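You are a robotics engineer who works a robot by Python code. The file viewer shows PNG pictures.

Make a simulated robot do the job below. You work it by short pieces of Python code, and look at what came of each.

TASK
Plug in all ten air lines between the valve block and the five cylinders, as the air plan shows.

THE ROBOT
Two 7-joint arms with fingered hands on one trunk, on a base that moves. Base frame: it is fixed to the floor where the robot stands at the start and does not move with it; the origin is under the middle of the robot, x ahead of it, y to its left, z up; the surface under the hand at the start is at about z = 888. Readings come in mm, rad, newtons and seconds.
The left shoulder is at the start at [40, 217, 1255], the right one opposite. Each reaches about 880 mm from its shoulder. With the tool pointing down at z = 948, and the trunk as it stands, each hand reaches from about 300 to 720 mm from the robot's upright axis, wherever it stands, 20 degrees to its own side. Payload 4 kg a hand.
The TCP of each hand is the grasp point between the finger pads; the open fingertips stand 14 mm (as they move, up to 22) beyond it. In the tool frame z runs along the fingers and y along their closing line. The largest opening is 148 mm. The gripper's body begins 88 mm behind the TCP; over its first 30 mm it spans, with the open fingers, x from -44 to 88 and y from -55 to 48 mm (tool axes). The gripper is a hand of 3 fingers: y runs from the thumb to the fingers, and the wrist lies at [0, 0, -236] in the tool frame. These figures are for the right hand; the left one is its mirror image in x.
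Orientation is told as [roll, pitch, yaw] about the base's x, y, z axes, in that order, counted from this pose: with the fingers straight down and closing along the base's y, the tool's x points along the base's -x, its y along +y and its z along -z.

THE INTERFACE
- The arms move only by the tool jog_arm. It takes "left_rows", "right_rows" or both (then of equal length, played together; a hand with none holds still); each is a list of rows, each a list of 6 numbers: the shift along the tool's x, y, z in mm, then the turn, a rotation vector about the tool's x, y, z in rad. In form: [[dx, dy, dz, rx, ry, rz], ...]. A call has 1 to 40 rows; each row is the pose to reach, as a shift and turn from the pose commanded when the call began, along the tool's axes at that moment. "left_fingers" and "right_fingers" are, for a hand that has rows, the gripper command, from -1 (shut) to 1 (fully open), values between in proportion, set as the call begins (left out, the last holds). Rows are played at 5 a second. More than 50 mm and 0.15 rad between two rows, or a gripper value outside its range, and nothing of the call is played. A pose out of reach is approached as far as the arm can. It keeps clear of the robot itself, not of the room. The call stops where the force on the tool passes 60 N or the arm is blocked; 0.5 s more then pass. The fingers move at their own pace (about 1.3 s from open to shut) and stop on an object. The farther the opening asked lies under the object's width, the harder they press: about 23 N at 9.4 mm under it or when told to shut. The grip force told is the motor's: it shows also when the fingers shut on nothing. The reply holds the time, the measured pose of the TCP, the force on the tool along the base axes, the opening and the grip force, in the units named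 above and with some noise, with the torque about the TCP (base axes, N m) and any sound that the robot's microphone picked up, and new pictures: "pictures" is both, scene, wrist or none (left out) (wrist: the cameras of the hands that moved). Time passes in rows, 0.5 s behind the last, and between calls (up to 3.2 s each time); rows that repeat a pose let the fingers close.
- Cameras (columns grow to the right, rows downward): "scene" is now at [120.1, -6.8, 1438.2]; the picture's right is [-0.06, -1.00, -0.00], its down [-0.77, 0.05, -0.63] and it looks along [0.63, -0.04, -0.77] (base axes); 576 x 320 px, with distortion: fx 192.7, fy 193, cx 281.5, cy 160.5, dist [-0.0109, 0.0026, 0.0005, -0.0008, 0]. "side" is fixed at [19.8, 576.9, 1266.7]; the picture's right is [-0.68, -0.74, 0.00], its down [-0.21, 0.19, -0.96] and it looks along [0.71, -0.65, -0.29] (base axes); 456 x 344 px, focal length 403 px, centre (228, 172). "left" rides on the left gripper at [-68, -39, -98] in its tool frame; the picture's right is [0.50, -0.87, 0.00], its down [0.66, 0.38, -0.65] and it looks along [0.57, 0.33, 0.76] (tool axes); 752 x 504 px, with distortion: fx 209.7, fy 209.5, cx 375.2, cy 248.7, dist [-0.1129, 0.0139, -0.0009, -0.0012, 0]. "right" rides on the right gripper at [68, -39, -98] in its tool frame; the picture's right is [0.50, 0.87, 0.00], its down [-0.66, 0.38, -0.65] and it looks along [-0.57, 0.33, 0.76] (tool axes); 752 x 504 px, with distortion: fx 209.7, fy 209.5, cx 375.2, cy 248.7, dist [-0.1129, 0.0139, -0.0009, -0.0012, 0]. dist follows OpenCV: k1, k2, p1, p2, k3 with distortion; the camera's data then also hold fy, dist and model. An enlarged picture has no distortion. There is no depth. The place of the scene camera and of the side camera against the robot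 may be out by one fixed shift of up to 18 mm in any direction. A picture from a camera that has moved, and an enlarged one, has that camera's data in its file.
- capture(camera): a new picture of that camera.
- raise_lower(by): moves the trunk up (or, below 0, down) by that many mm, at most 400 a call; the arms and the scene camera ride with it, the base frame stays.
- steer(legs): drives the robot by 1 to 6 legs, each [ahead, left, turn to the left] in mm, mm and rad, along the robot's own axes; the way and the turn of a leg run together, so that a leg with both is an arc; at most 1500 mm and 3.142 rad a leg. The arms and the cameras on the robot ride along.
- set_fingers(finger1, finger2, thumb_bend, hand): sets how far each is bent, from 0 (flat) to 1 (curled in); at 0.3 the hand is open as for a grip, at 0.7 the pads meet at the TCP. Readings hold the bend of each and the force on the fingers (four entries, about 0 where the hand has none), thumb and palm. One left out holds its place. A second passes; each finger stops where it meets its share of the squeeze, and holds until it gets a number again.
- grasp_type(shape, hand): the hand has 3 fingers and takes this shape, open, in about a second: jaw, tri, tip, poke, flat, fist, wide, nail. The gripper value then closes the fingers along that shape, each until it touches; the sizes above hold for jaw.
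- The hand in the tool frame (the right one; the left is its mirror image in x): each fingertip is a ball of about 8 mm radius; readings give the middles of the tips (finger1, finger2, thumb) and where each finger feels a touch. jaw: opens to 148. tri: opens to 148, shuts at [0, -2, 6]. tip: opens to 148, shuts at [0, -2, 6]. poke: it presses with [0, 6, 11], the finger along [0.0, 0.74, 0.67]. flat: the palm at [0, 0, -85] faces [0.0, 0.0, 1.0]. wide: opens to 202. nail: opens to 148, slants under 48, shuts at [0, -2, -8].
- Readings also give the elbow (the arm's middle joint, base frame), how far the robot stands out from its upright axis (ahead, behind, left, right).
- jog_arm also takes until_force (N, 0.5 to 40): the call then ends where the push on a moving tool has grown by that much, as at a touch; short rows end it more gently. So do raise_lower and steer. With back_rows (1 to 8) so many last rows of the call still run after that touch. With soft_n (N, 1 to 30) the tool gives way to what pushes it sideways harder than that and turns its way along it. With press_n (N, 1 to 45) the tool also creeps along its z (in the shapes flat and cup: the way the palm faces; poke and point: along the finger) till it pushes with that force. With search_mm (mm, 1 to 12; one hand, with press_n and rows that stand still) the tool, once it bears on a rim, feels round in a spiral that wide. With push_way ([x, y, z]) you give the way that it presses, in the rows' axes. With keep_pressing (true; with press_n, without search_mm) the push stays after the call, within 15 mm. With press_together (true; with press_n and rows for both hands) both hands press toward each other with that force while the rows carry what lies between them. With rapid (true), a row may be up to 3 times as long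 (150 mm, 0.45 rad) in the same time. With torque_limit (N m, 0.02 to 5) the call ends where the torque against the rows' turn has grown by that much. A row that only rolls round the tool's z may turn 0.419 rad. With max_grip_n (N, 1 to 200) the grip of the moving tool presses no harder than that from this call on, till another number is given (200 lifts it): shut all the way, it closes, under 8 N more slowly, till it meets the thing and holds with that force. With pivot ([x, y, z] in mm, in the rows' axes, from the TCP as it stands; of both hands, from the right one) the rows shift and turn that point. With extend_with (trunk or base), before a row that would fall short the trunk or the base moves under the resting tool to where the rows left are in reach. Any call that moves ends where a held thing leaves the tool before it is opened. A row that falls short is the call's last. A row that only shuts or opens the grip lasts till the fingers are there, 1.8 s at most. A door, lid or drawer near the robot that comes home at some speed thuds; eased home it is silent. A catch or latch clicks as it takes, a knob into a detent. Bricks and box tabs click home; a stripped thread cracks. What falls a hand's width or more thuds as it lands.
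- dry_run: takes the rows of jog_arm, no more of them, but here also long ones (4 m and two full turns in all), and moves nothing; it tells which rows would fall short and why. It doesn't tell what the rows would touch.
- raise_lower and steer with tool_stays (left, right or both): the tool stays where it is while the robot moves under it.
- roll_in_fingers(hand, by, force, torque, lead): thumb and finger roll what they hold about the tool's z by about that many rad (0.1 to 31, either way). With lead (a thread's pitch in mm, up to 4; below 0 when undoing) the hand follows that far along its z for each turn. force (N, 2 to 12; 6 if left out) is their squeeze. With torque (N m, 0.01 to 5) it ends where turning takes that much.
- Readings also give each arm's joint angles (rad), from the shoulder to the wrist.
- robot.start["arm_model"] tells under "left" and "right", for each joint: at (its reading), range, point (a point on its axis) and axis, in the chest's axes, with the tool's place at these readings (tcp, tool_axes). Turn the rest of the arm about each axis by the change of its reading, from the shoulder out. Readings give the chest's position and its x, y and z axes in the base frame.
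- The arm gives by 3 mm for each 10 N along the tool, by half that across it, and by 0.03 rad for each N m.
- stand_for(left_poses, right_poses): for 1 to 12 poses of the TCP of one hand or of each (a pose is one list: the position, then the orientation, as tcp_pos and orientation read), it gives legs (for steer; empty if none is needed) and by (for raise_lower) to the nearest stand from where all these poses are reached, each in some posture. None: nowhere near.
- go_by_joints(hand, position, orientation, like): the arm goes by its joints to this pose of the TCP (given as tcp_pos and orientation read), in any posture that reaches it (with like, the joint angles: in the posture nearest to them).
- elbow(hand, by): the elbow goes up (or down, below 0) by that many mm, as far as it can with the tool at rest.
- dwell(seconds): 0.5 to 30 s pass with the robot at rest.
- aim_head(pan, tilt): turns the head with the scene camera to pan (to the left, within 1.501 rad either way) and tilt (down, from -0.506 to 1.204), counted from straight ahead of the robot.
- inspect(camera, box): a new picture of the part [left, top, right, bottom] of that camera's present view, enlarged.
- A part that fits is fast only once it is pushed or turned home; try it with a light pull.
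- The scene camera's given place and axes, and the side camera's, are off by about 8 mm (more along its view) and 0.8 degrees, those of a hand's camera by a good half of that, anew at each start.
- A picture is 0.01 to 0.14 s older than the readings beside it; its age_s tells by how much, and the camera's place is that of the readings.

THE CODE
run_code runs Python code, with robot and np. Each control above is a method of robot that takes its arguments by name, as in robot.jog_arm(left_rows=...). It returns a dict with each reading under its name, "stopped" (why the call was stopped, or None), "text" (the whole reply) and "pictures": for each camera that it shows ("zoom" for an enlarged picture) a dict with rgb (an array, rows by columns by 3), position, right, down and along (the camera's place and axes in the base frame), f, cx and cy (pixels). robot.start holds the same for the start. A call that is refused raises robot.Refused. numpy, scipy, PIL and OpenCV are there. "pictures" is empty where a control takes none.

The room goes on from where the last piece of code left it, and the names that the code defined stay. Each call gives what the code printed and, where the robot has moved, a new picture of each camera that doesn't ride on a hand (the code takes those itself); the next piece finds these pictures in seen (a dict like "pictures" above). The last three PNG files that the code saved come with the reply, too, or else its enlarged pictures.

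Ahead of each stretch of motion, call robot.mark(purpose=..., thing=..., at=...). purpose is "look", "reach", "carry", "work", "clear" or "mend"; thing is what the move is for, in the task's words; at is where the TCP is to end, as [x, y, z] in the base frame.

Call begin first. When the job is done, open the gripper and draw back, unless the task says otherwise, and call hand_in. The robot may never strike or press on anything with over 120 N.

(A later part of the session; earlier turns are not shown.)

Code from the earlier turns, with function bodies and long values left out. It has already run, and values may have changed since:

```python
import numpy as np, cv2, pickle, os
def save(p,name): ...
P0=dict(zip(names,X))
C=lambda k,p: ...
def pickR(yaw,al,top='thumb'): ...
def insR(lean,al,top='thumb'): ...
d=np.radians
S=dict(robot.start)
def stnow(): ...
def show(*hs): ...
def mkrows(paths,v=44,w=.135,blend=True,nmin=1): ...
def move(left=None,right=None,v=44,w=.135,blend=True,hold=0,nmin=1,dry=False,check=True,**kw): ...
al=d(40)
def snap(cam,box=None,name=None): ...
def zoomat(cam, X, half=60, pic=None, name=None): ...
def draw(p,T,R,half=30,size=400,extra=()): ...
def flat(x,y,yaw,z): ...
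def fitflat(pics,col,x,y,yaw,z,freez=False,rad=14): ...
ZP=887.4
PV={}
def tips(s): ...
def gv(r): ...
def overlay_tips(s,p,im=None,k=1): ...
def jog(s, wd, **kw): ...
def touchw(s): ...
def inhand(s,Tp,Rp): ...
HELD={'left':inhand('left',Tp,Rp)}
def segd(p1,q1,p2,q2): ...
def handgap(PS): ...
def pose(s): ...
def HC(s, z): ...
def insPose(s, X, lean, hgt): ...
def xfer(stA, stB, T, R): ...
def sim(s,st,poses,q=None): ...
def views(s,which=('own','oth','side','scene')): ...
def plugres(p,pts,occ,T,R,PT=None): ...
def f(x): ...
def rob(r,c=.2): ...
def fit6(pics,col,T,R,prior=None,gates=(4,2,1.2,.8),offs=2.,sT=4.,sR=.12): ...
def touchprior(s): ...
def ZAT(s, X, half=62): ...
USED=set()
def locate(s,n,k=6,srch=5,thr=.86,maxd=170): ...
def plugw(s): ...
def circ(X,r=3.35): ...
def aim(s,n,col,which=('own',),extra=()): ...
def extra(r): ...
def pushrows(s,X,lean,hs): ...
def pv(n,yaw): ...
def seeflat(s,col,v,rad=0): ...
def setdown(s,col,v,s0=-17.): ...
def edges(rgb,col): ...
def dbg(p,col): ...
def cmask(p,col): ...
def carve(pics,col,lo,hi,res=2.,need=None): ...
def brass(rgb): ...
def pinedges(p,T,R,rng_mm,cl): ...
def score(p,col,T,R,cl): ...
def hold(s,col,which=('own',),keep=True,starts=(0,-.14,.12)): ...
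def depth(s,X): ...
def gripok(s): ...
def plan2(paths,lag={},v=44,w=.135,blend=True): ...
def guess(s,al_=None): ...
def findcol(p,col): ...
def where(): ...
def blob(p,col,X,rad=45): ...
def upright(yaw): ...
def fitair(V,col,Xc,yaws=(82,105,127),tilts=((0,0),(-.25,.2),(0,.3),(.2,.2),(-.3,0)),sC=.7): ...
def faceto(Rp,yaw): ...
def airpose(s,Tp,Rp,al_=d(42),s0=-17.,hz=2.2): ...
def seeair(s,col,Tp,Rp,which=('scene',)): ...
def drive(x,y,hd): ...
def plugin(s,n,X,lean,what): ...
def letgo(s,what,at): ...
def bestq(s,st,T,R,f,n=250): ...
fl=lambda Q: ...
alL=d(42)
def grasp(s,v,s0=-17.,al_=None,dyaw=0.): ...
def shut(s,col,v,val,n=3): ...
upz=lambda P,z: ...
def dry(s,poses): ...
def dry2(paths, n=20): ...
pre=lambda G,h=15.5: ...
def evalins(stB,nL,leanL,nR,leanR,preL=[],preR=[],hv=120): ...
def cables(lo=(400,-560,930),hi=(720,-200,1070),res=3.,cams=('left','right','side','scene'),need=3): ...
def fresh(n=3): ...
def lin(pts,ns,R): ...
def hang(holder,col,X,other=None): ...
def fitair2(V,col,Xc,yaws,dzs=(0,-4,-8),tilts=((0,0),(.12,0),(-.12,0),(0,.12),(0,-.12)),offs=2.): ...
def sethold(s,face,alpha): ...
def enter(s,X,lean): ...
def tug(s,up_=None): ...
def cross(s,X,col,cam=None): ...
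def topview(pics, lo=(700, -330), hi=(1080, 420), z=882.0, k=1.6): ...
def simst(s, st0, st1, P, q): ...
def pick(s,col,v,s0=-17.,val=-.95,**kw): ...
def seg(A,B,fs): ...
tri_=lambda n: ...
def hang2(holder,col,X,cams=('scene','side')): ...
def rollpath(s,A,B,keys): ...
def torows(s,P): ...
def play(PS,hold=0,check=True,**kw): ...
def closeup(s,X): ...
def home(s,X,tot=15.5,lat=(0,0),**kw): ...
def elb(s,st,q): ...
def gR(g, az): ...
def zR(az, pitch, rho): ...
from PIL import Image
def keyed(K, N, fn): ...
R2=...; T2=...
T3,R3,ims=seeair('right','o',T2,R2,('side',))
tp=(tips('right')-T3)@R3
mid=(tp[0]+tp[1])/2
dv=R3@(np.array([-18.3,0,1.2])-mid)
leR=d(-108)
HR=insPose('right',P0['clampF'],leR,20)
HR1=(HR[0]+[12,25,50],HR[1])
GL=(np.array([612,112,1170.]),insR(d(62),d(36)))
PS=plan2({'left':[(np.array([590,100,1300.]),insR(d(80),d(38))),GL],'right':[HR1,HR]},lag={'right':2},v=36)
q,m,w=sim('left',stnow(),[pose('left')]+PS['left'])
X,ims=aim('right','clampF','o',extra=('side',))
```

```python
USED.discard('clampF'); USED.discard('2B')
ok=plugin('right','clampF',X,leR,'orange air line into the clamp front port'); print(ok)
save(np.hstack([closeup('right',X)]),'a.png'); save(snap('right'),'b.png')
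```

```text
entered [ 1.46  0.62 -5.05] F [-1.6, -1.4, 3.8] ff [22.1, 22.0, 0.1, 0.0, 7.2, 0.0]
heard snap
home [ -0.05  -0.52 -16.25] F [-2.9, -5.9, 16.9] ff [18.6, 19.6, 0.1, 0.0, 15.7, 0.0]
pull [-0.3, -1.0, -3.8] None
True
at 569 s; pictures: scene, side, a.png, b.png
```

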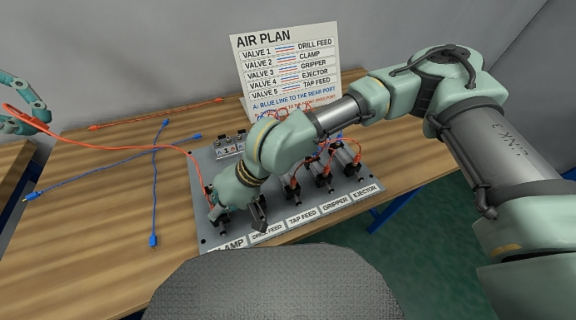

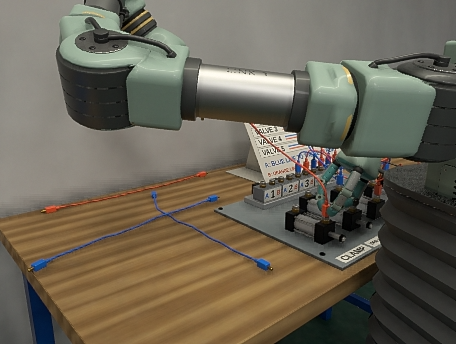

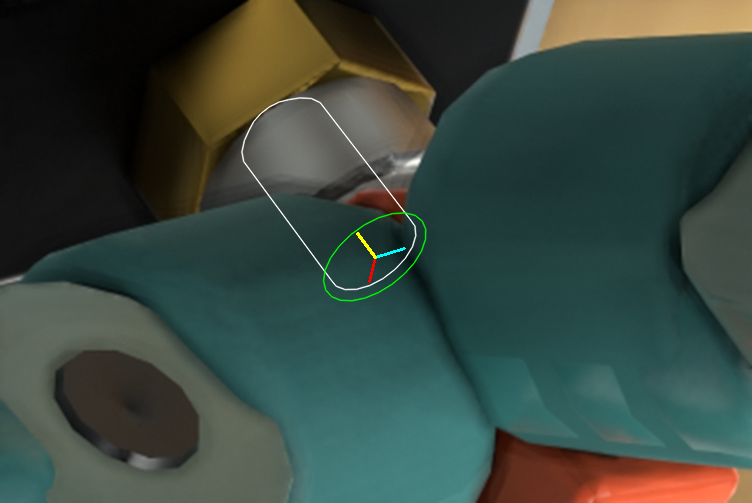

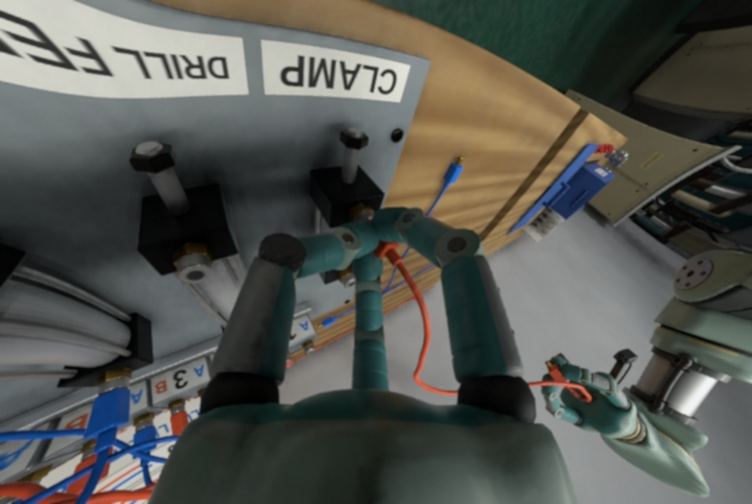

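```python
TR,RR=pose('right'); WR=(np.array([432,-185,1120.]),insR(d(-105),d(40)))
letgo('right','orange air line at the clamp front port',WR[0])
r=move(right=[(TR-28*RR[:,2],RR)],v=12,until_force=4)
print(S['right_ft_force'],S['right_finger forces'])
leL=d(48); HL=insPose('left',P0['2B'],leL,20)
PS=plan2({'right':[(TR-75*RR[:,2]+[0,0,10],RR),WR],'left':[(np.array([675,-90,1100.]),insR(d(52),d(34))),(HL[0]+[6,14,45],HL[1]),HL]},lag={'left':2},v=38)
print(handgap(PS),[round(np.linalg.norm(a[0]-P0['clampF'])) for a in PS['left']])
save(snap('right'),'a.png')
```

```text
open [0.0, 0.1, 0.1, 0.0, 0.9, 0.1] [-1.0, -1.0, 0.2]
[-0.2, -0.2, 0.0] [0.0, 0.1, 0.1, 0.1, 0.1, 0.0]
[341. 341. 332. 315. 299. 285. 272. 264. 260. 257. 259. 267. 279. 287. 290.] [348, 348, 338, 321, 301, 285, 274, 268, 264, 262, 264, 272, 281, 278, 276]
at 572 s; pictures: scene, side, a.png
```

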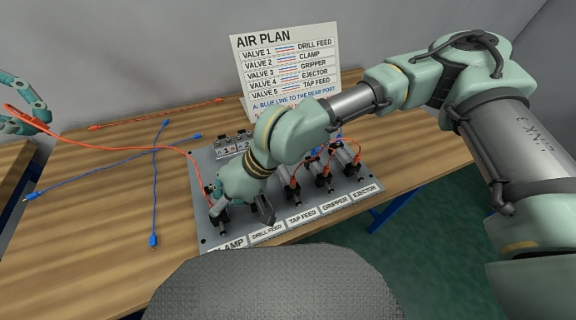

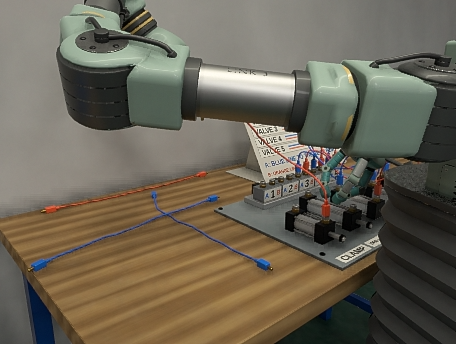

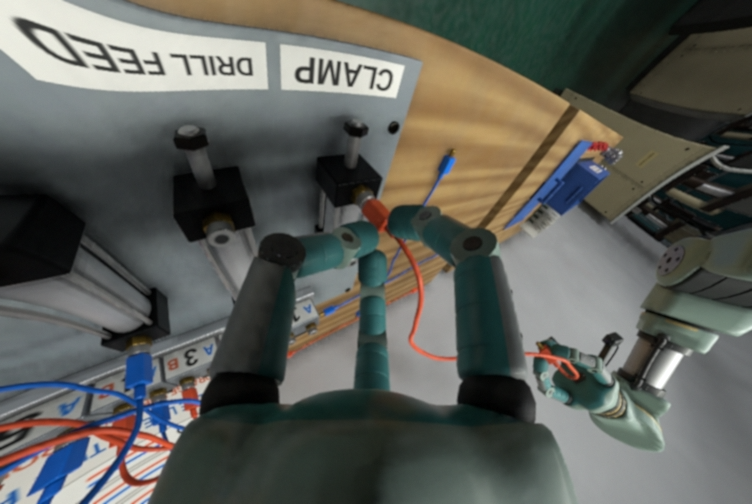

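```python
TR,RR=pose('right')
PS=plan2({'right':[(TR-65*RR[:,2]+[0,-10,0],RR),WR],'left':[(np.array([675,-90,1100.]),insR(d(52),d(34))),(HL[0]+[6,14,45],HL[1]),HL]},lag={'left':3},v=38)
robot.mark(purpose='carry',thing='orange air line to valve port 2B',at=[float(x) for x in HL[0]])
r=play(PS,hold=3); show(); print(S['right_elbow'],S['left_elbow'])
X,ims=aim('left','2B','o',extra=('side','scene')); save(np.hstack(ims),'a.png')
save(np.vstack([snap('left')['rgb'],snap('right')['rgb']]),'b.png')
```

```text
left T [ 687.  -250.5  984.7] F [-0.1, -0.1, 0.0] tq [-0.04, -0.02, 0.01] w 10.7 gf 16.8 q [ 1.47  0.35 -1.36  0.95 -1.83  1.86  1.29]
   tips [[-10.6, 5.8, 4.3], [11.0, 5.1, 4.2], [0.0, -7.6, 3.8]] ff [18.2, 18.7, 0.0, 0.0, 3.4, 0.0] bend [0.69, 0.68, 0.68] [('left_touch', [[-6.4, 5.0, 4.8], [7.8, 4.3, 4.0], [0.4, -1.1, 7.3]])]
right T [ 431.8 -183.7 1119.3] F [0.5, 0.3, 0.2] tq [-0.01, 0.01, 0.0] w 7.4 gf 0.0 q [ 1.92  0.56 -1.61  2.23  2.15 -0.95  0.23]
   tips [[17.1, 10.8, 5.7], [-17.1, 11.3, 6.9], [0.2, -4.0, 0.8]] ff [0.0, 0.0, 0.0, 0.0, 0.0, 0.0] bend [0.64, 0.64, 0.68] []
t 576.9 base [98.3, -104.4, -0.365] 1201.1
[284.8, -588.4, 1312.5] [576.7, 49.3, 1174.6]
left scores [29.0, 30.3, 28.2] rms 0.25 alpha 32.1 face [ 1.55 -1.51 18.47] change [0.69 0.41 0.58] 1.6 deg touches [[-15.4, 7.2, 1.4], [-15.0, -6.8, 3.0], [-9.7, 0.9, 5.5]]
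port 2B seen ['2B', '2A', '1B', '1A', 'drillR'] offset [0.04 0.75 0.99] res 0.8
tip - port [ 1.05 -1.6   5.13] tilt 1.6
at 577 s; pictures: scene, side, a.png, b.png
```

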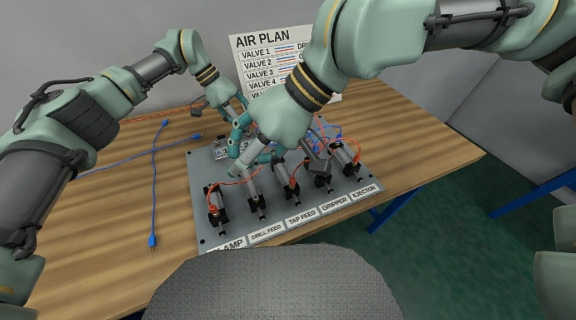

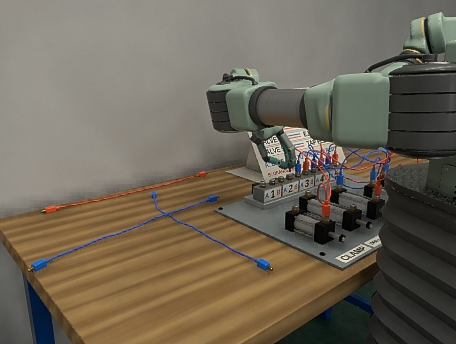

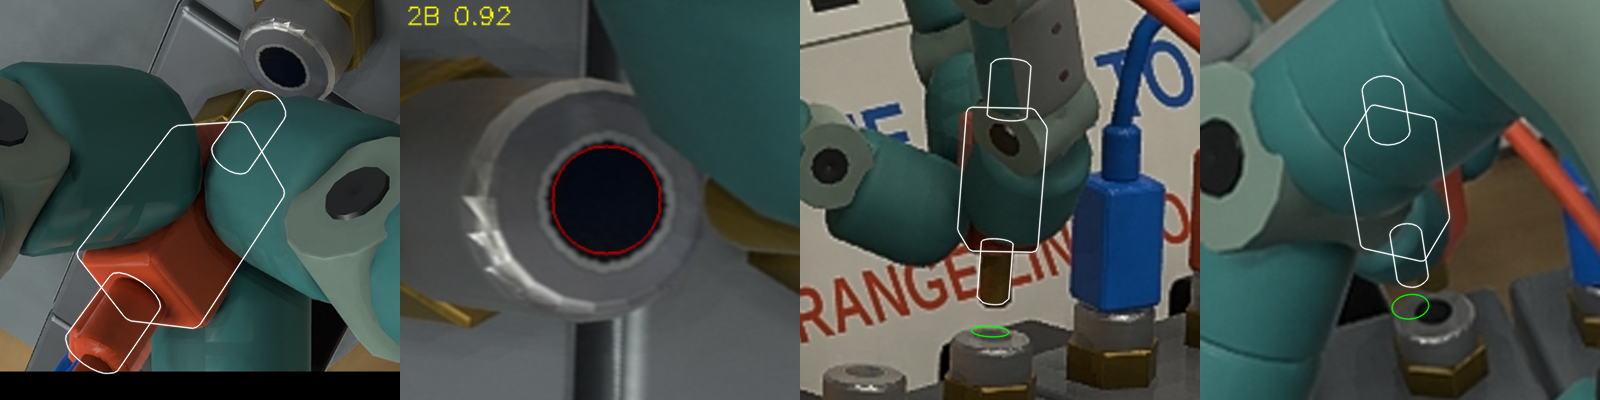

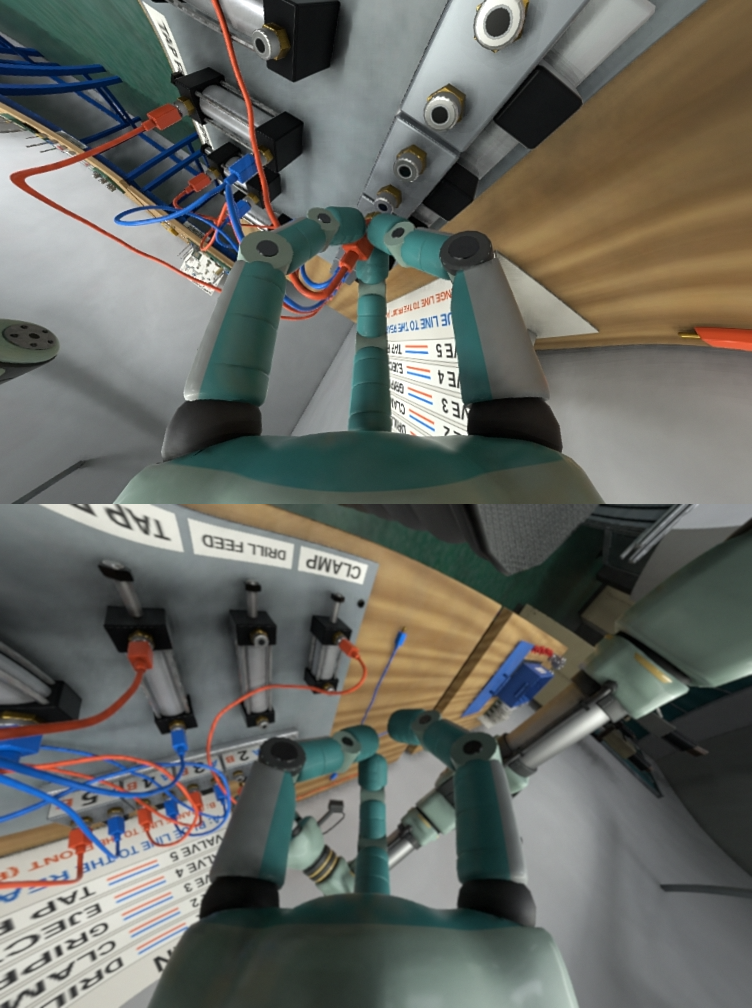

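```python
ok=plugin('left','2B',X,leL,'orange air line into valve port 2B'); print(ok)
save(C('side',zoomat('side',X,38)),'a.png'); save(snap('left'),'b.png')
```

```text
entered [-0.09 -0.12 -4.9 ] F [0.4, 0.4, 3.9] ff [18.5, 19.3, 0.0, 0.1, 3.4, 0.0]
heard snap
home [  0.08  -0.42 -13.58] F [1.7, 1.8, 13.3] ff [22.3, 22.6, 0.0, 0.1, 5.2, 0.0]
pull [0.2, 0.3, -4.2] None
True
at 581 s; pictures: scene, side, a.png, b.png
```

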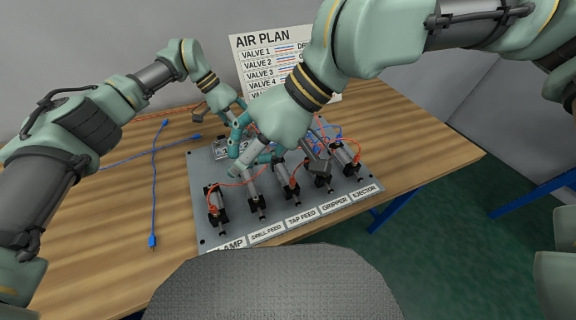

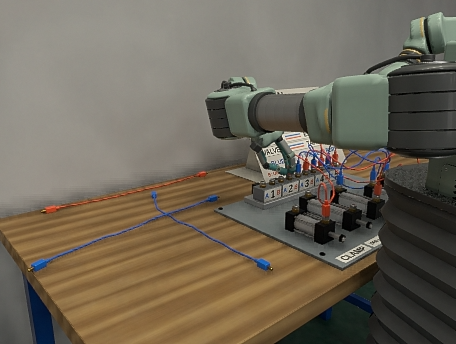

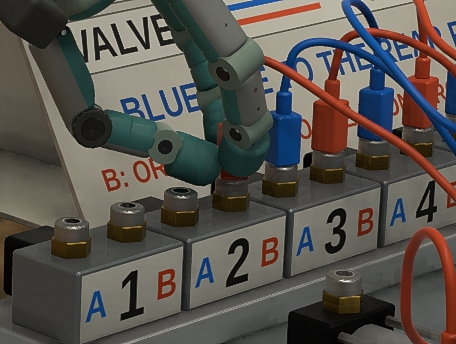

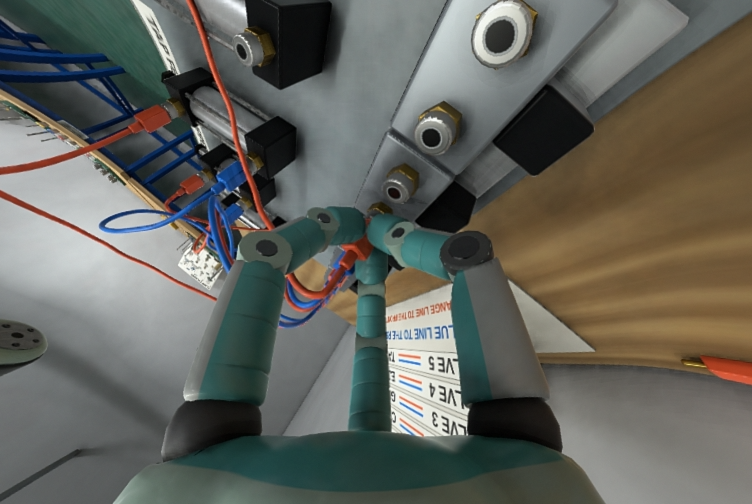

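```python
TL,RL=pose('left')
letgo('left','orange air line at valve port 2B',TL-70*RL[:,2])
r=move(left=[(TL-30*RL[:,2],RL)],v=12,until_force=4)
print(S['left_ft_force'],S['left_finger forces'])
print(PV)
save(snap('left'),'a.png'); save(C('side',zoomat('side',X,38)),'b.png')
```

```text
open [0.0, 0.1, 0.1, 0.0, 1.2, 0.0] [0.5, 0.7, 0.3]
[-0.6, 0.1, -0.1] [0.0, 0.0, 0.1, 0.0, 0.0, 0.1]
{'L1n': array([445.36, 272.09,   3.11, 887.4 ]), 'L2n': array([419.49, 209.84,   3.13, 887.4 ]), 'L3n': array([416.62, 152.04,   3.08, 887.4 ]), 'L1f': array([946.63, 254.27,  -0.04, 887.4 ]), 'L2f': array([921.14, 202.5 ,  -0.01, 887.4 ]), 'L3f': array([916.89, 120.2 ,  -0.04, 887.4 ]), 'L4f': array([893.32,  86.71,  -0.43, 885.84]), 'L5f': array([969.5 ,  48.8 ,  -0.03, 885.84]), 'L6f': array([894.71,  29.02,  -0.39, 885.84]), 'L7r': array([ 812.4 , -106.  ,   -1.57,  885.84]), 'L4n': array([402.56,  94.09,   3.11, 885.84]), 'L6n': array([401.14,  43.3 ,   3.1 , 885.84]), 'L5n': array([470.4 ,  67.2 ,   3.11, 885.84]), 'L9l': array([997.5 , 353.5 ,   1.54, 885.84]), 'L9r': array([ 979.  , -145.5 ,   -1.61,  885.84]), 'L8l': array([1024.  ,  270.5 ,    1.54,  885.84]), 'L8r': array([1009.  , -228.  ,   -1.61,  885.84]), 'L7l': array([755.9 , 388.4 ,   1.94, 885.84])}
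at 584 s; pictures: scene, side, a.png, b.png
```

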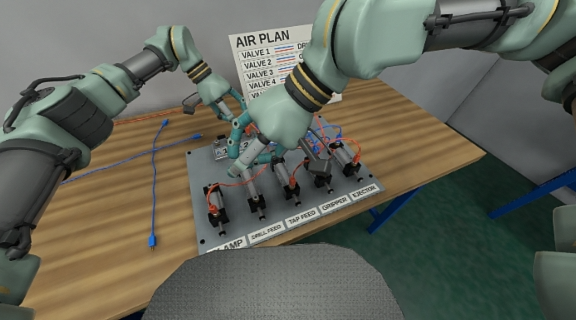

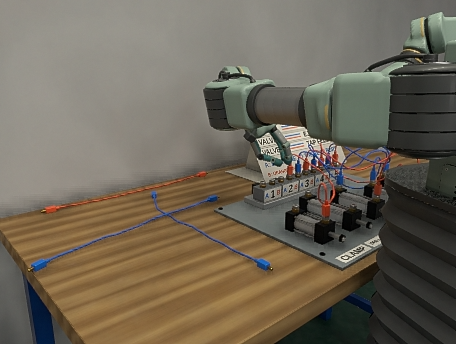

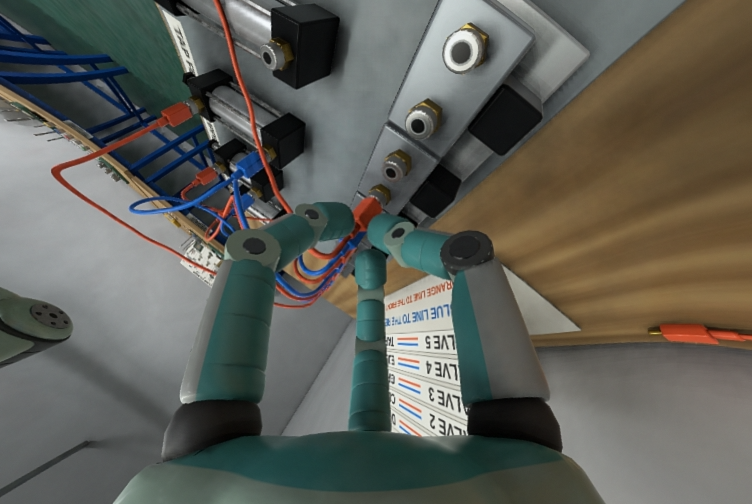

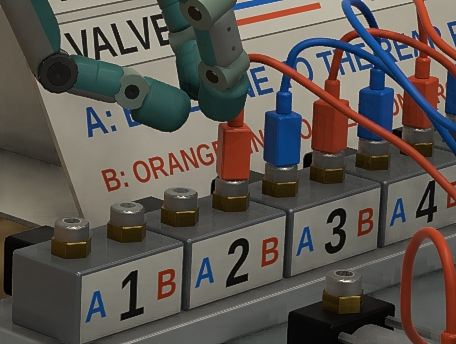

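```python
v=PV['L7r'].copy()
pa=C('scene',zoomat('scene',v[[0,1,3]],48)); pb=C('side',zoomat('side',v[[0,1,3]],38))
v2,e,k=fitflat([pa,pb],'b',*v); print(v2,e,k)
save(np.hstack([draw(pa,*flat(*v2)),draw(pb,*flat(*v2))]),'a.png')
print(np.degrees(alL),np.degrees(al))
G=grasp('left',v2); TL,RL=pose('left')
A=(TL-55*RL[:,2]+12*np.array([np.cos(leL),np.sin(leL),0]),RL); B=pre(G,60)
path=rollpath('left',A,B,[(.25,.22,[0,15,35]),(.5,.5,[0,20,45]),(.78,.8,[0,10,30])])
print([p[0].round() for p in path]); print(sim('left',stnow(),[pose('left'),A]+path+[G]))
```

```text
[ 810.29 -107.47   -1.61  885.84] 0.6006532561586745 244
42.0 40.0
roll 2.71 0.65 0.0 [ 1.3  0.7 -1.2  0.8 -1.5  1.5 -1.7]
roll 3.58 0.0 467.3 [ 1.3  0.2 -2.1  0.  -1.5  2.9  3. ]
[array([ 746., -162., 1055.]), array([ 768., -128., 1044.]), array([ 792., -106., 1005.]), array([811., -91., 957.])]
(array([ 1.19,  0.64, -1.18,  0.7 , -1.47,  1.46, -1.85]), np.float64(0.6), np.float64(0.0))
at 584 s; pictures: a.png
```

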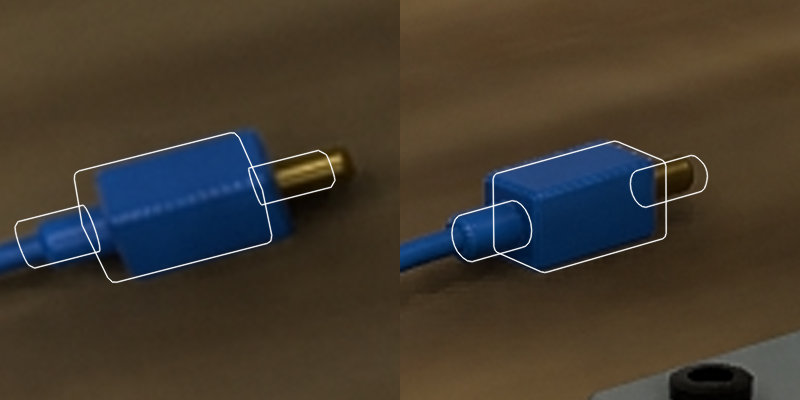

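```python
v=np.array([812,-107,-1.58,ZP]); G=grasp('left',v); B=pre(G,60)
path=rollpath('left',A,B,[(.25,.22,[0,15,35]),(.5,.5,[0,20,45]),(.78,.8,[0,10,30])])
robot.mark(purpose='reach',thing='blue air line, near plug',at=[float(x) for x in G[0]])
PS=plan2({'left':[A]+path+[pre(G,15.5)]}); print(len(PS['left']))
r=play(PS,hold=1,left_fingers=gv(19.5)); show('left')
v,im=seeflat('left','b',v,rad=8); save(im,'a.png'); save(snap('left'),'b.png')
```

```text
roll 2.68 0.65 0.0 [ 1.3  0.7 -1.2  0.9 -1.5  1.5 -1.7]
roll 3.60 0.0 490.5 [ 1.2  0.2 -2.1  0.  -1.5  2.9  2.9]
24
left T [811.1 -91.8 911.8] F [-0.3, 0.6, -0.5] tq [0.01, -0.02, 0.02] w 22.8 gf 0.0 q [ 1.19  0.71 -1.18  0.88 -1.48  1.38 -1.68]
   tips [[-17.0, 10.1, 6.3], [17.0, 9.2, 4.8], [0.4, -18.9, 6.3]] ff [0.1, 0.1, 0.1, 0.1, 0.0, 0.0] bend [0.63, 0.64, 0.64] []
t 589.5 base [98.3, -104.4, -0.365] 1201.7
plug [ 811.2  -107.21] yaw -90.6 rms 0.09 383 shift [-0.8  -0.21] -0.1
at 590 s; pictures: scene, side, a.png, b.png
```

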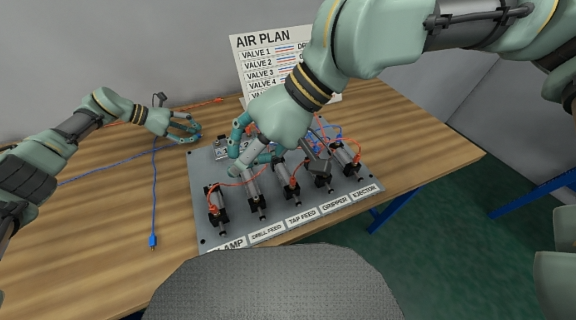

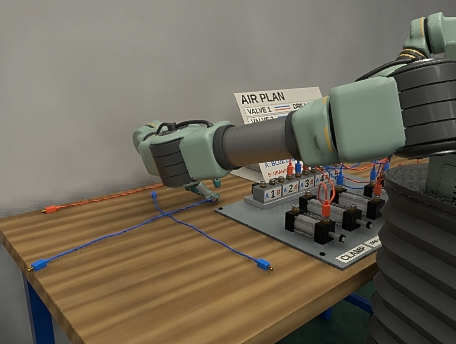

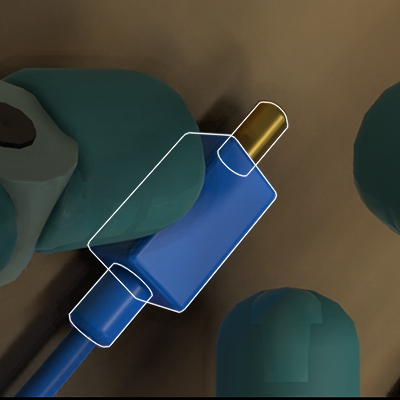

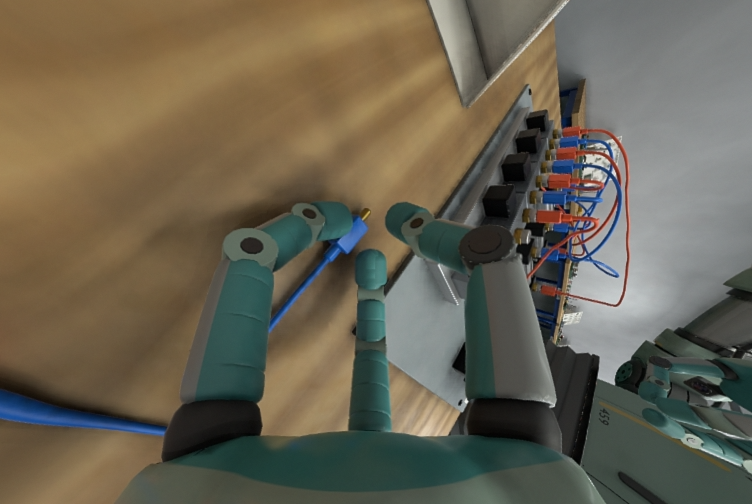

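```python
ok,v,ims=pick('left','b',v,-17,-.95); print(ok,gripok('left') if ok else None); save(np.hstack(ims),'a.png')
```

```text
plug [ 810.36 -106.87] yaw -89.6 rms 0.12 427 shift [-0.85  0.34] 1.0
F [-0.3, 0.1, 1.6] ff [0.8, 0.7, 0.1, 0.0, 0.0, 0.0] tips mid in plug frame [-16.06   0.68   3.65] z 898.9234954742551
shut ff [15.5, 15.8, 0.0, 0.0, 10.7, 0.0] bend [0.69, 0.69, 0.68] w 11.4 F [-1.0, 0.3, 0.8]
left scores [1.2, 2.1, 1.0] rms 0.17 alpha 37.0 face [ 0.77 -2.44 18.36] change [ 0.47  1.16 -1.45] 1.1 deg touches [[-13.7, 6.9, 3.2], [-15.7, -6.3, 3.3], [-10.8, 0.7, 5.6]]
True True
at 592 s; pictures: scene, side, a.png
```

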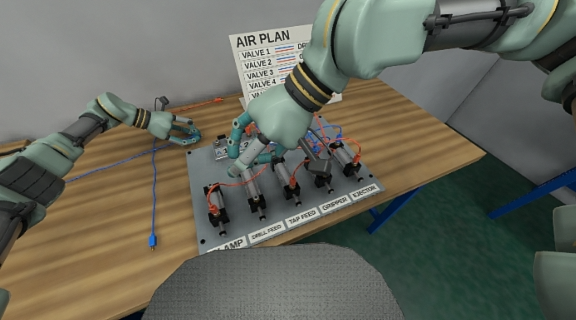

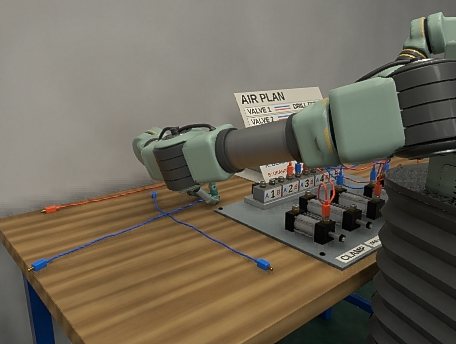

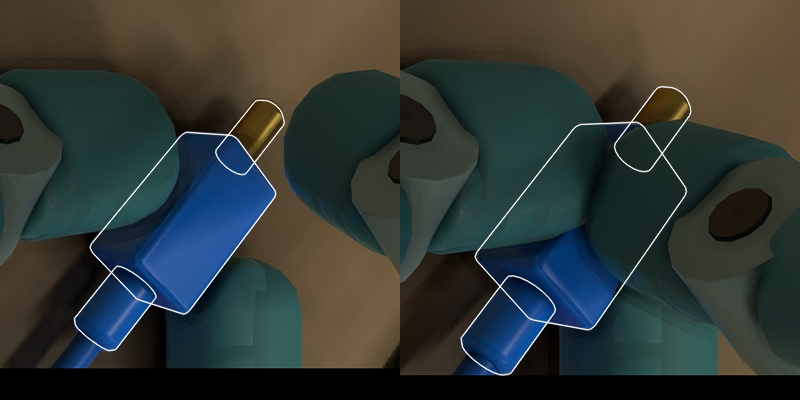

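```python
TL,RL=pose('left')
for hp in ((550,-40,1465),(550,0,1465),(545,20,1470)):
    pl_=[(TL+[0,6,40],RL),(np.array([795,-20,1150.]),pickR(d(-90),d(38))),(np.array([745,50,1370.]),pickR(d(-92),d(32))),(np.array(hp,float),pickR(d(-100),d(30)))]
    q,m,w=sim('left',stnow(),[pose('left')]+pl_); print(hp,q.round(1),m,w)
    for le in (-70,-100,-130):
        Gc=(np.array([hp[0]+10,hp[1]+45,1025.]),insR(d(le),d(44)))
        q,m,w=sim('right',stnow(),[pose('right'),Gc]); print('   ',le,q.round(1),m,w,elb('right',stnow(),q))
```

```text
(550, -40, 1465) [ 2.1  0.9 -1.   1.4 -1.4  2.  -1. ] 0.46 0.0
    -70 [ 1.5 -0.2 -1.4  1.1  2.5 -1.5 -0.6] 0.19 0.0 [ 420. -347. 1173.]
    -100 [ 1.6 -0.  -1.6  1.6  2.  -0.9 -0. ] 0.36 0.0 [ 412. -408. 1212.]
    -130 [ 1.7 -0.1 -1.8  1.8  1.3 -0.9  1.2] 0.31 0.0 [ 411. -389. 1260.]
(550, 0, 1465) [ 2.2  1.  -1.1  1.3 -1.4  2.1 -1.1] 0.46 0.0
    -70 [ 1.5 -0.3 -1.4  1.   2.5 -1.5 -0.7] 0.08 0.0 [ 421. -308. 1174.]
    -100 [ 1.6 -0.1 -1.6  1.5  2.  -0.9  0. ] 0.25 0.0 [ 419. -371. 1212.]
    -130 [ 1.8 -0.2 -1.8  1.7  1.3 -0.9  1.3] 0.2 0.0 [ 416. -349. 1261.]
(545, 20, 1470) [ 2.2  1.  -1.1  1.3 -1.4  2.2 -1.2] 0.46 0.0
    -70 [ 1.5 -0.4 -1.4  0.9  2.5 -1.5 -0.6] 0.04 0.0 [ 420. -291. 1174.]
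    -100 [ 1.6 -0.2 -1.6  1.5  2.  -0.9  0.1] 0.21 0.0 [ 421. -354. 1214.]
    -130 [ 1.7 -0.3 -1.8  1.7  1.3 -0.9  1.3] 0.15 0.0 [ 418. -330. 1260.]
at 592 s; pictures: none, as the robot has not moved
```

```python
hp=np.array([550,-10,1465.])
pl_=[(TL+[0,6,40],RL),(np.array([795,-20,1150.]),pickR(d(-90),d(38))),(np.array([745,55,1375.]),pickR(d(-92),d(32))),(hp,pickR(d(-100),d(30)))]
P=mkrows({'left':pl_},v=36)[1]['left']; P=[(TL+[0,0,3],RL),(TL+[0,1,8],RL)]+P
Rw=(np.array([515,-85,1105.]),insR(d(-100),d(44)))
PR=mkrows({'right':[Rw]},v=20)[1]['right']; PR=[pose('right')]*(len(P)-len(PR))+PR
PS={'left':P,'right':PR}; print(len(P),handgap(PS))
robot.mark(purpose='carry',thing='blue air line, lifted so its other plug hangs',at=[float(x) for x in hp])
r=play(PS,hold=3,right_fingers=gv(22)); show()
p=C('scene',snap('scene')); Image.fromarray(p['rgb']).resize((1152,640),Image.LANCZOS).save('a.png'); save(np.vstack([snap('left')['rgb'],snap('right')['rgb']]),'b.png')
```

```text
24 [441. 439. 437. 429. 418. 408. 400. 396. 395. 397. 400. 404. 412. 422. 435. 445. 447. 422. 394. 368. 345. 326. 313. 308.]
left T [ 545.8  -10.8 1465.1] F [0.1, 0.7, 0.5] tq [-0.03, 0.03, -0.02] w 9.9 gf 16.4 q [ 2.13  0.97 -0.99  1.38 -1.39  2.08 -1.03]
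   tips [[-10.6, 4.8, 5.3], [11.0, 4.6, 5.4], [-0.4, -5.5, 2.5]] ff [18.2, 18.1, 0.0, 0.1, 4.4, 0.0] bend [0.69, 0.68, 0.69] [('left_touch', [[-5.4, 4.5, 5.6], [7.1, 5.3, 5.0], [0.1, -1.7, 5.8]])]
right T [ 514.1  -88.5 1105.9] F [0.4, 0.5, 0.3] tq [-0.01, -0.01, 0.02] w 28.1 gf 0.1 q [ 1.77  0.25 -1.57  1.88  2.14 -0.94  0.07]
   tips [[18.7, 11.1, 6.0], [-18.5, 11.1, 6.4], [0.0, -22.3, 5.9]] ff [0.0, 0.1, 0.1, 0.0, 0.0, 0.1] bend [0.63, 0.63, 0.62] []
t 598.8 base [98.3, -104.4, -0.365] 1202.5
at 600 s; pictures: scene, side, a.png, b.png
```

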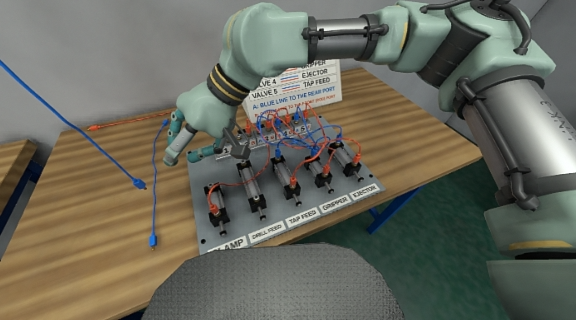

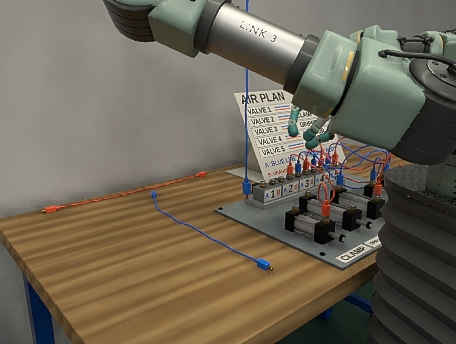

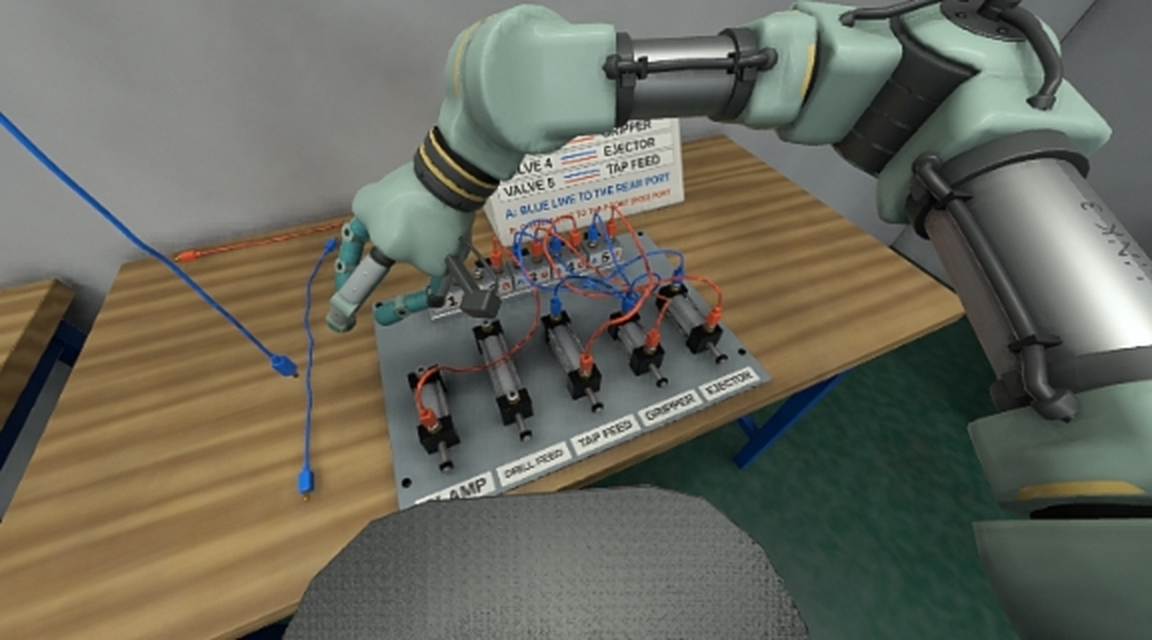

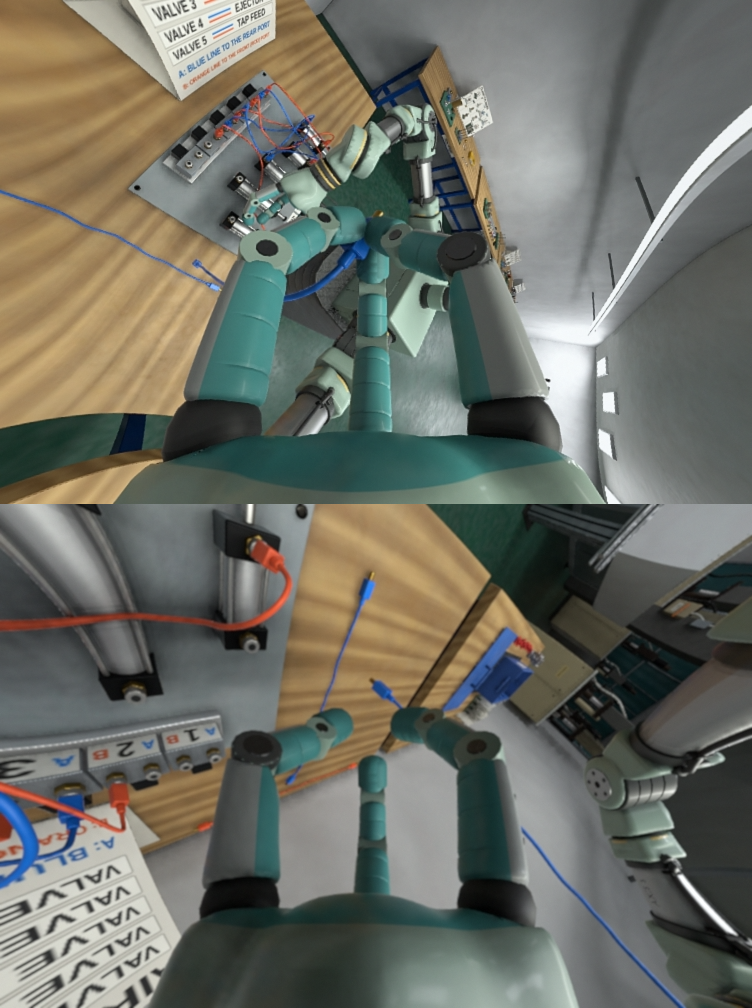

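```python
X=np.array([548,45,1005.])
for k in range(3):
    Y,res,V=hang2('right','b',X); print(Y,res); X=Y
save(np.vstack([np.hstack([cv2.resize(v['rgb'],(456,320)) for v in V])]),'a.png')
```

```text
[ 558.27   41.75 1009.05] [1.506556831796642, 1.5065568317965856]
[ 558.2    42.3  1009.21] [1.4836749735428163, 1.483674973542845]
[ 559.13   43.24 1006.11] [0.19107712305635025, 0.1910771230563989]
at 605 s; pictures: a.png
```

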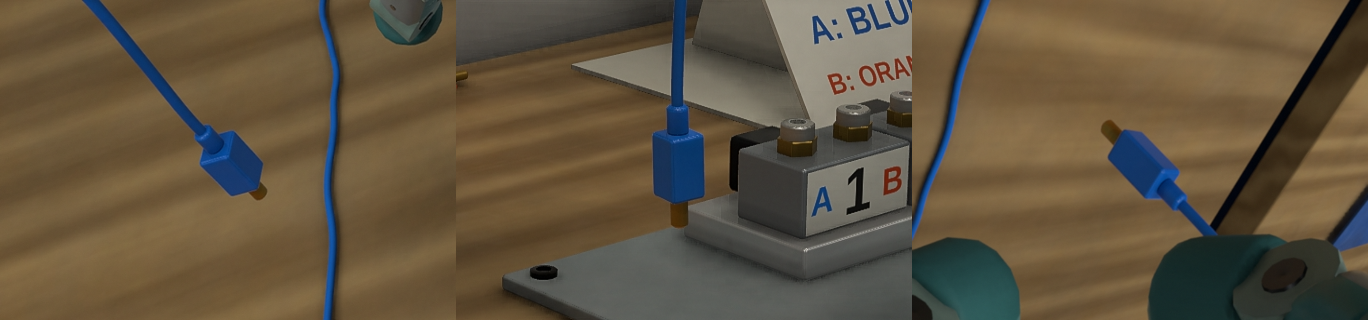

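```python
Y,res,V=hang2('right','b',X); print(Y,res)
_,Tp,Rp,ims=fitair2(V,'b',Y,(0,15,30,45,60,75))
Rp=faceto(Rp,d(-105)); print('lean',np.degrees(np.arctan2(Rp[1,2],Rp[0,2])))
save(np.hstack(ims),'a.png')
G=airpose('right',Tp,Rp,al_=d(44)); Gp=(G[0]-25*G[1][:,2],G[1])
q,m,w=sim('right',stnow(),[pose('right'),Gp,G]); print(G[0],q.round(2),m,w,elb('right',stnow(),q))
for nm,pt in (('cam',[68,-39,-98]),('thumb knuckle',[0,-62,-45]),('palm',[0,-55,-100]),('wrist',[0,0,-236])): print(nm,G[0]+G[1]@pt)
```

```text
[ 558.34   43.45 1007.76] [1.017280377951396, 1.0172803779513269]
55.6 [557.15  42.32 994.69] [-0.01 -0.03 -1.  ] u yaw 79 [1.71 0.96 1.49 0.27 2.68 1.97]
55.6 [557.16  42.33 994.68] [-0.01 -0.03 -1.  ] u yaw 79 [1.71 0.94 1.5  0.28 2.7  1.96]
55.8 [557.17  42.34 994.66] [-0.01 -0.03 -1.  ] u yaw -11 [1.7  0.92 1.51 0.29 2.73 1.96]
lean -100.96237384913942
[ 555.13   32.04 1010.9 ] [ 1.61 -0.12 -1.68  1.53  1.94 -0.85  0.08] 0.28 0.0 [ 417. -379. 1215.]
cam [ 470.32  -47.89 1057.46]
thumb knuckle [ 540.66  -42.75 1002.79]
palm [ 534.58  -73.8  1048.32]
wrist [ 524.83 -123.1  1186.15]
at 608 s; pictures: a.png
```

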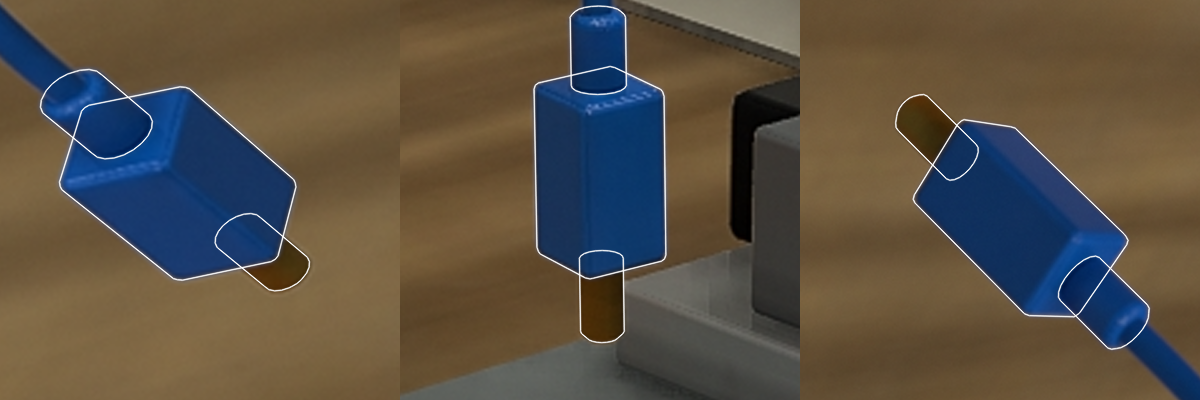

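```python
Xc=np.array([520,-160,985.])
pa=C('scene',zoomat('scene',Xc,62)); pb=C('side',zoomat('side',Xc,62)); pc=HC('right',snap('right'))
save(pa,'a.png'); Image.fromarray(pb['rgb']).resize((912,688),Image.LANCZOS).save('b.png'); save(pc,'c.png')
```

```text
at 608 s; pictures: a.png, b.png, c.png
```

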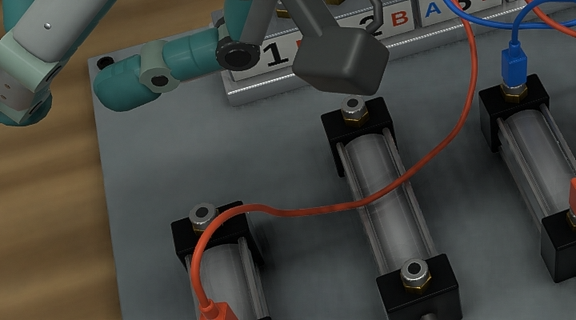

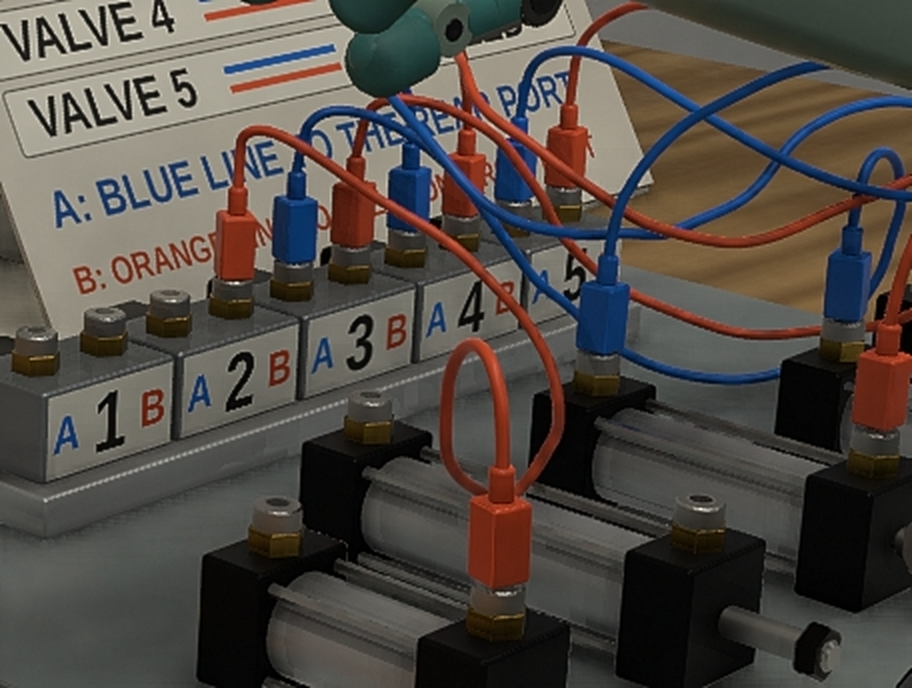

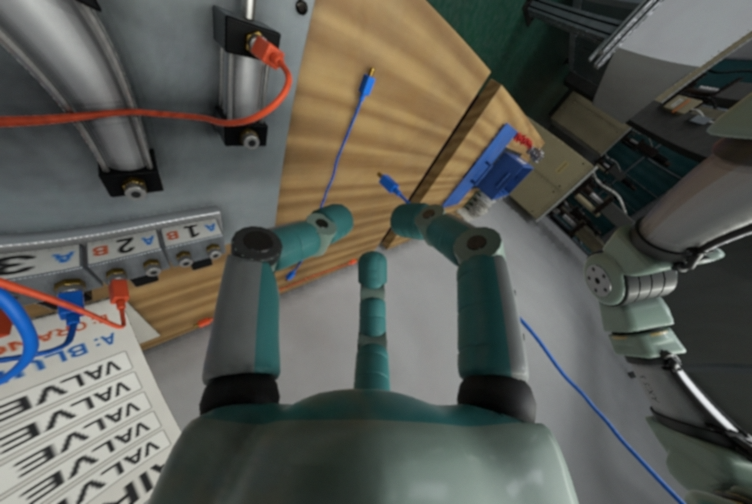

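```python
g=carve([pa,pb,pc],'o',(440,-270,920),(640,-85,1030),res=2.5)
print(len(g))
# order along the cable by y, then average
for y0 in range(-95,-270,-12):
    k=(g[:,1]<=y0)&(g[:,1]>y0-12)
    if k.any(): print(y0,g[k].mean(0).round(),g[k].min(0),g[k].max(0))
OC=g
```

```text
1819
-95 [ 464. -101.  975.] [ 447.5 -105.   940. ] [ 487.5  -95.  1017.5]
-107 [ 472. -111.  991.] [ 447.5 -117.5  945. ] [ 497.5 -107.5 1022.5]
-119 [ 494. -125.  994.] [ 475.  -130.   972.5] [ 505.  -120.  1022.5]
-131 [ 504. -137.  976.] [ 487.5 -142.5  952.5] [ 512.5 -132.5 1007.5]
-143 [ 510. -148.  955.] [ 497.5 -152.5  945. ] [ 515.  -145.   982.5]
-155 [ 512. -160.  946.] [ 500.  -165.   932.5] [ 520. -155.  970.]
-167 [ 515. -173.  937.] [ 505.  -177.5  920. ] [ 522.5 -167.5  957.5]
-179 [ 518. -185.  930.] [ 507.5 -190.   920. ] [ 527.5 -180.   947.5]
-191 [ 520. -197.  928.] [ 510.  -202.5  920. ] [ 527.5 -192.5  945. ]
-203 [ 522. -209.  928.] [ 515.  -212.5  920. ] [ 530. -205.  945.]
-215 [ 526. -220.  928.] [ 517.5 -225.   920. ] [ 535. -215.  945.]
-227 [ 532. -232.  927.] [ 522.5 -237.5  920. ] [ 540.  -227.5  942.5]
-239 [ 539. -241.  922.] [ 537.5 -242.5  920. ] [ 542.5 -240.   927.5]
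at 608 s; pictures: none, as the robot has not moved
```

```python
Tp=Tp+[0,2,1]
G=airpose('right',Tp,Rp,al_=d(44)); Gp=(G[0]-25*G[1][:,2],G[1])
robot.mark(purpose='reach',thing='blue air line, hanging plug',at=[float(x) for x in G[0]])
r=move(right=[Gp],hold=2,v=34); print(S['right_elbow'])
T2,R2,ims=seeair('right','b',Tp,Rp,('side',)); save(np.hstack(ims),'a.png')
```

```text
[416.4, -396.3, 1234.8]
air plug [556.29  47.93 997.11] shift [-0.85  3.61  1.41] turn 0.5 rms 0.11 [-0.25 -0.54  0.48]
at 610 s; pictures: scene, side, a.png
```

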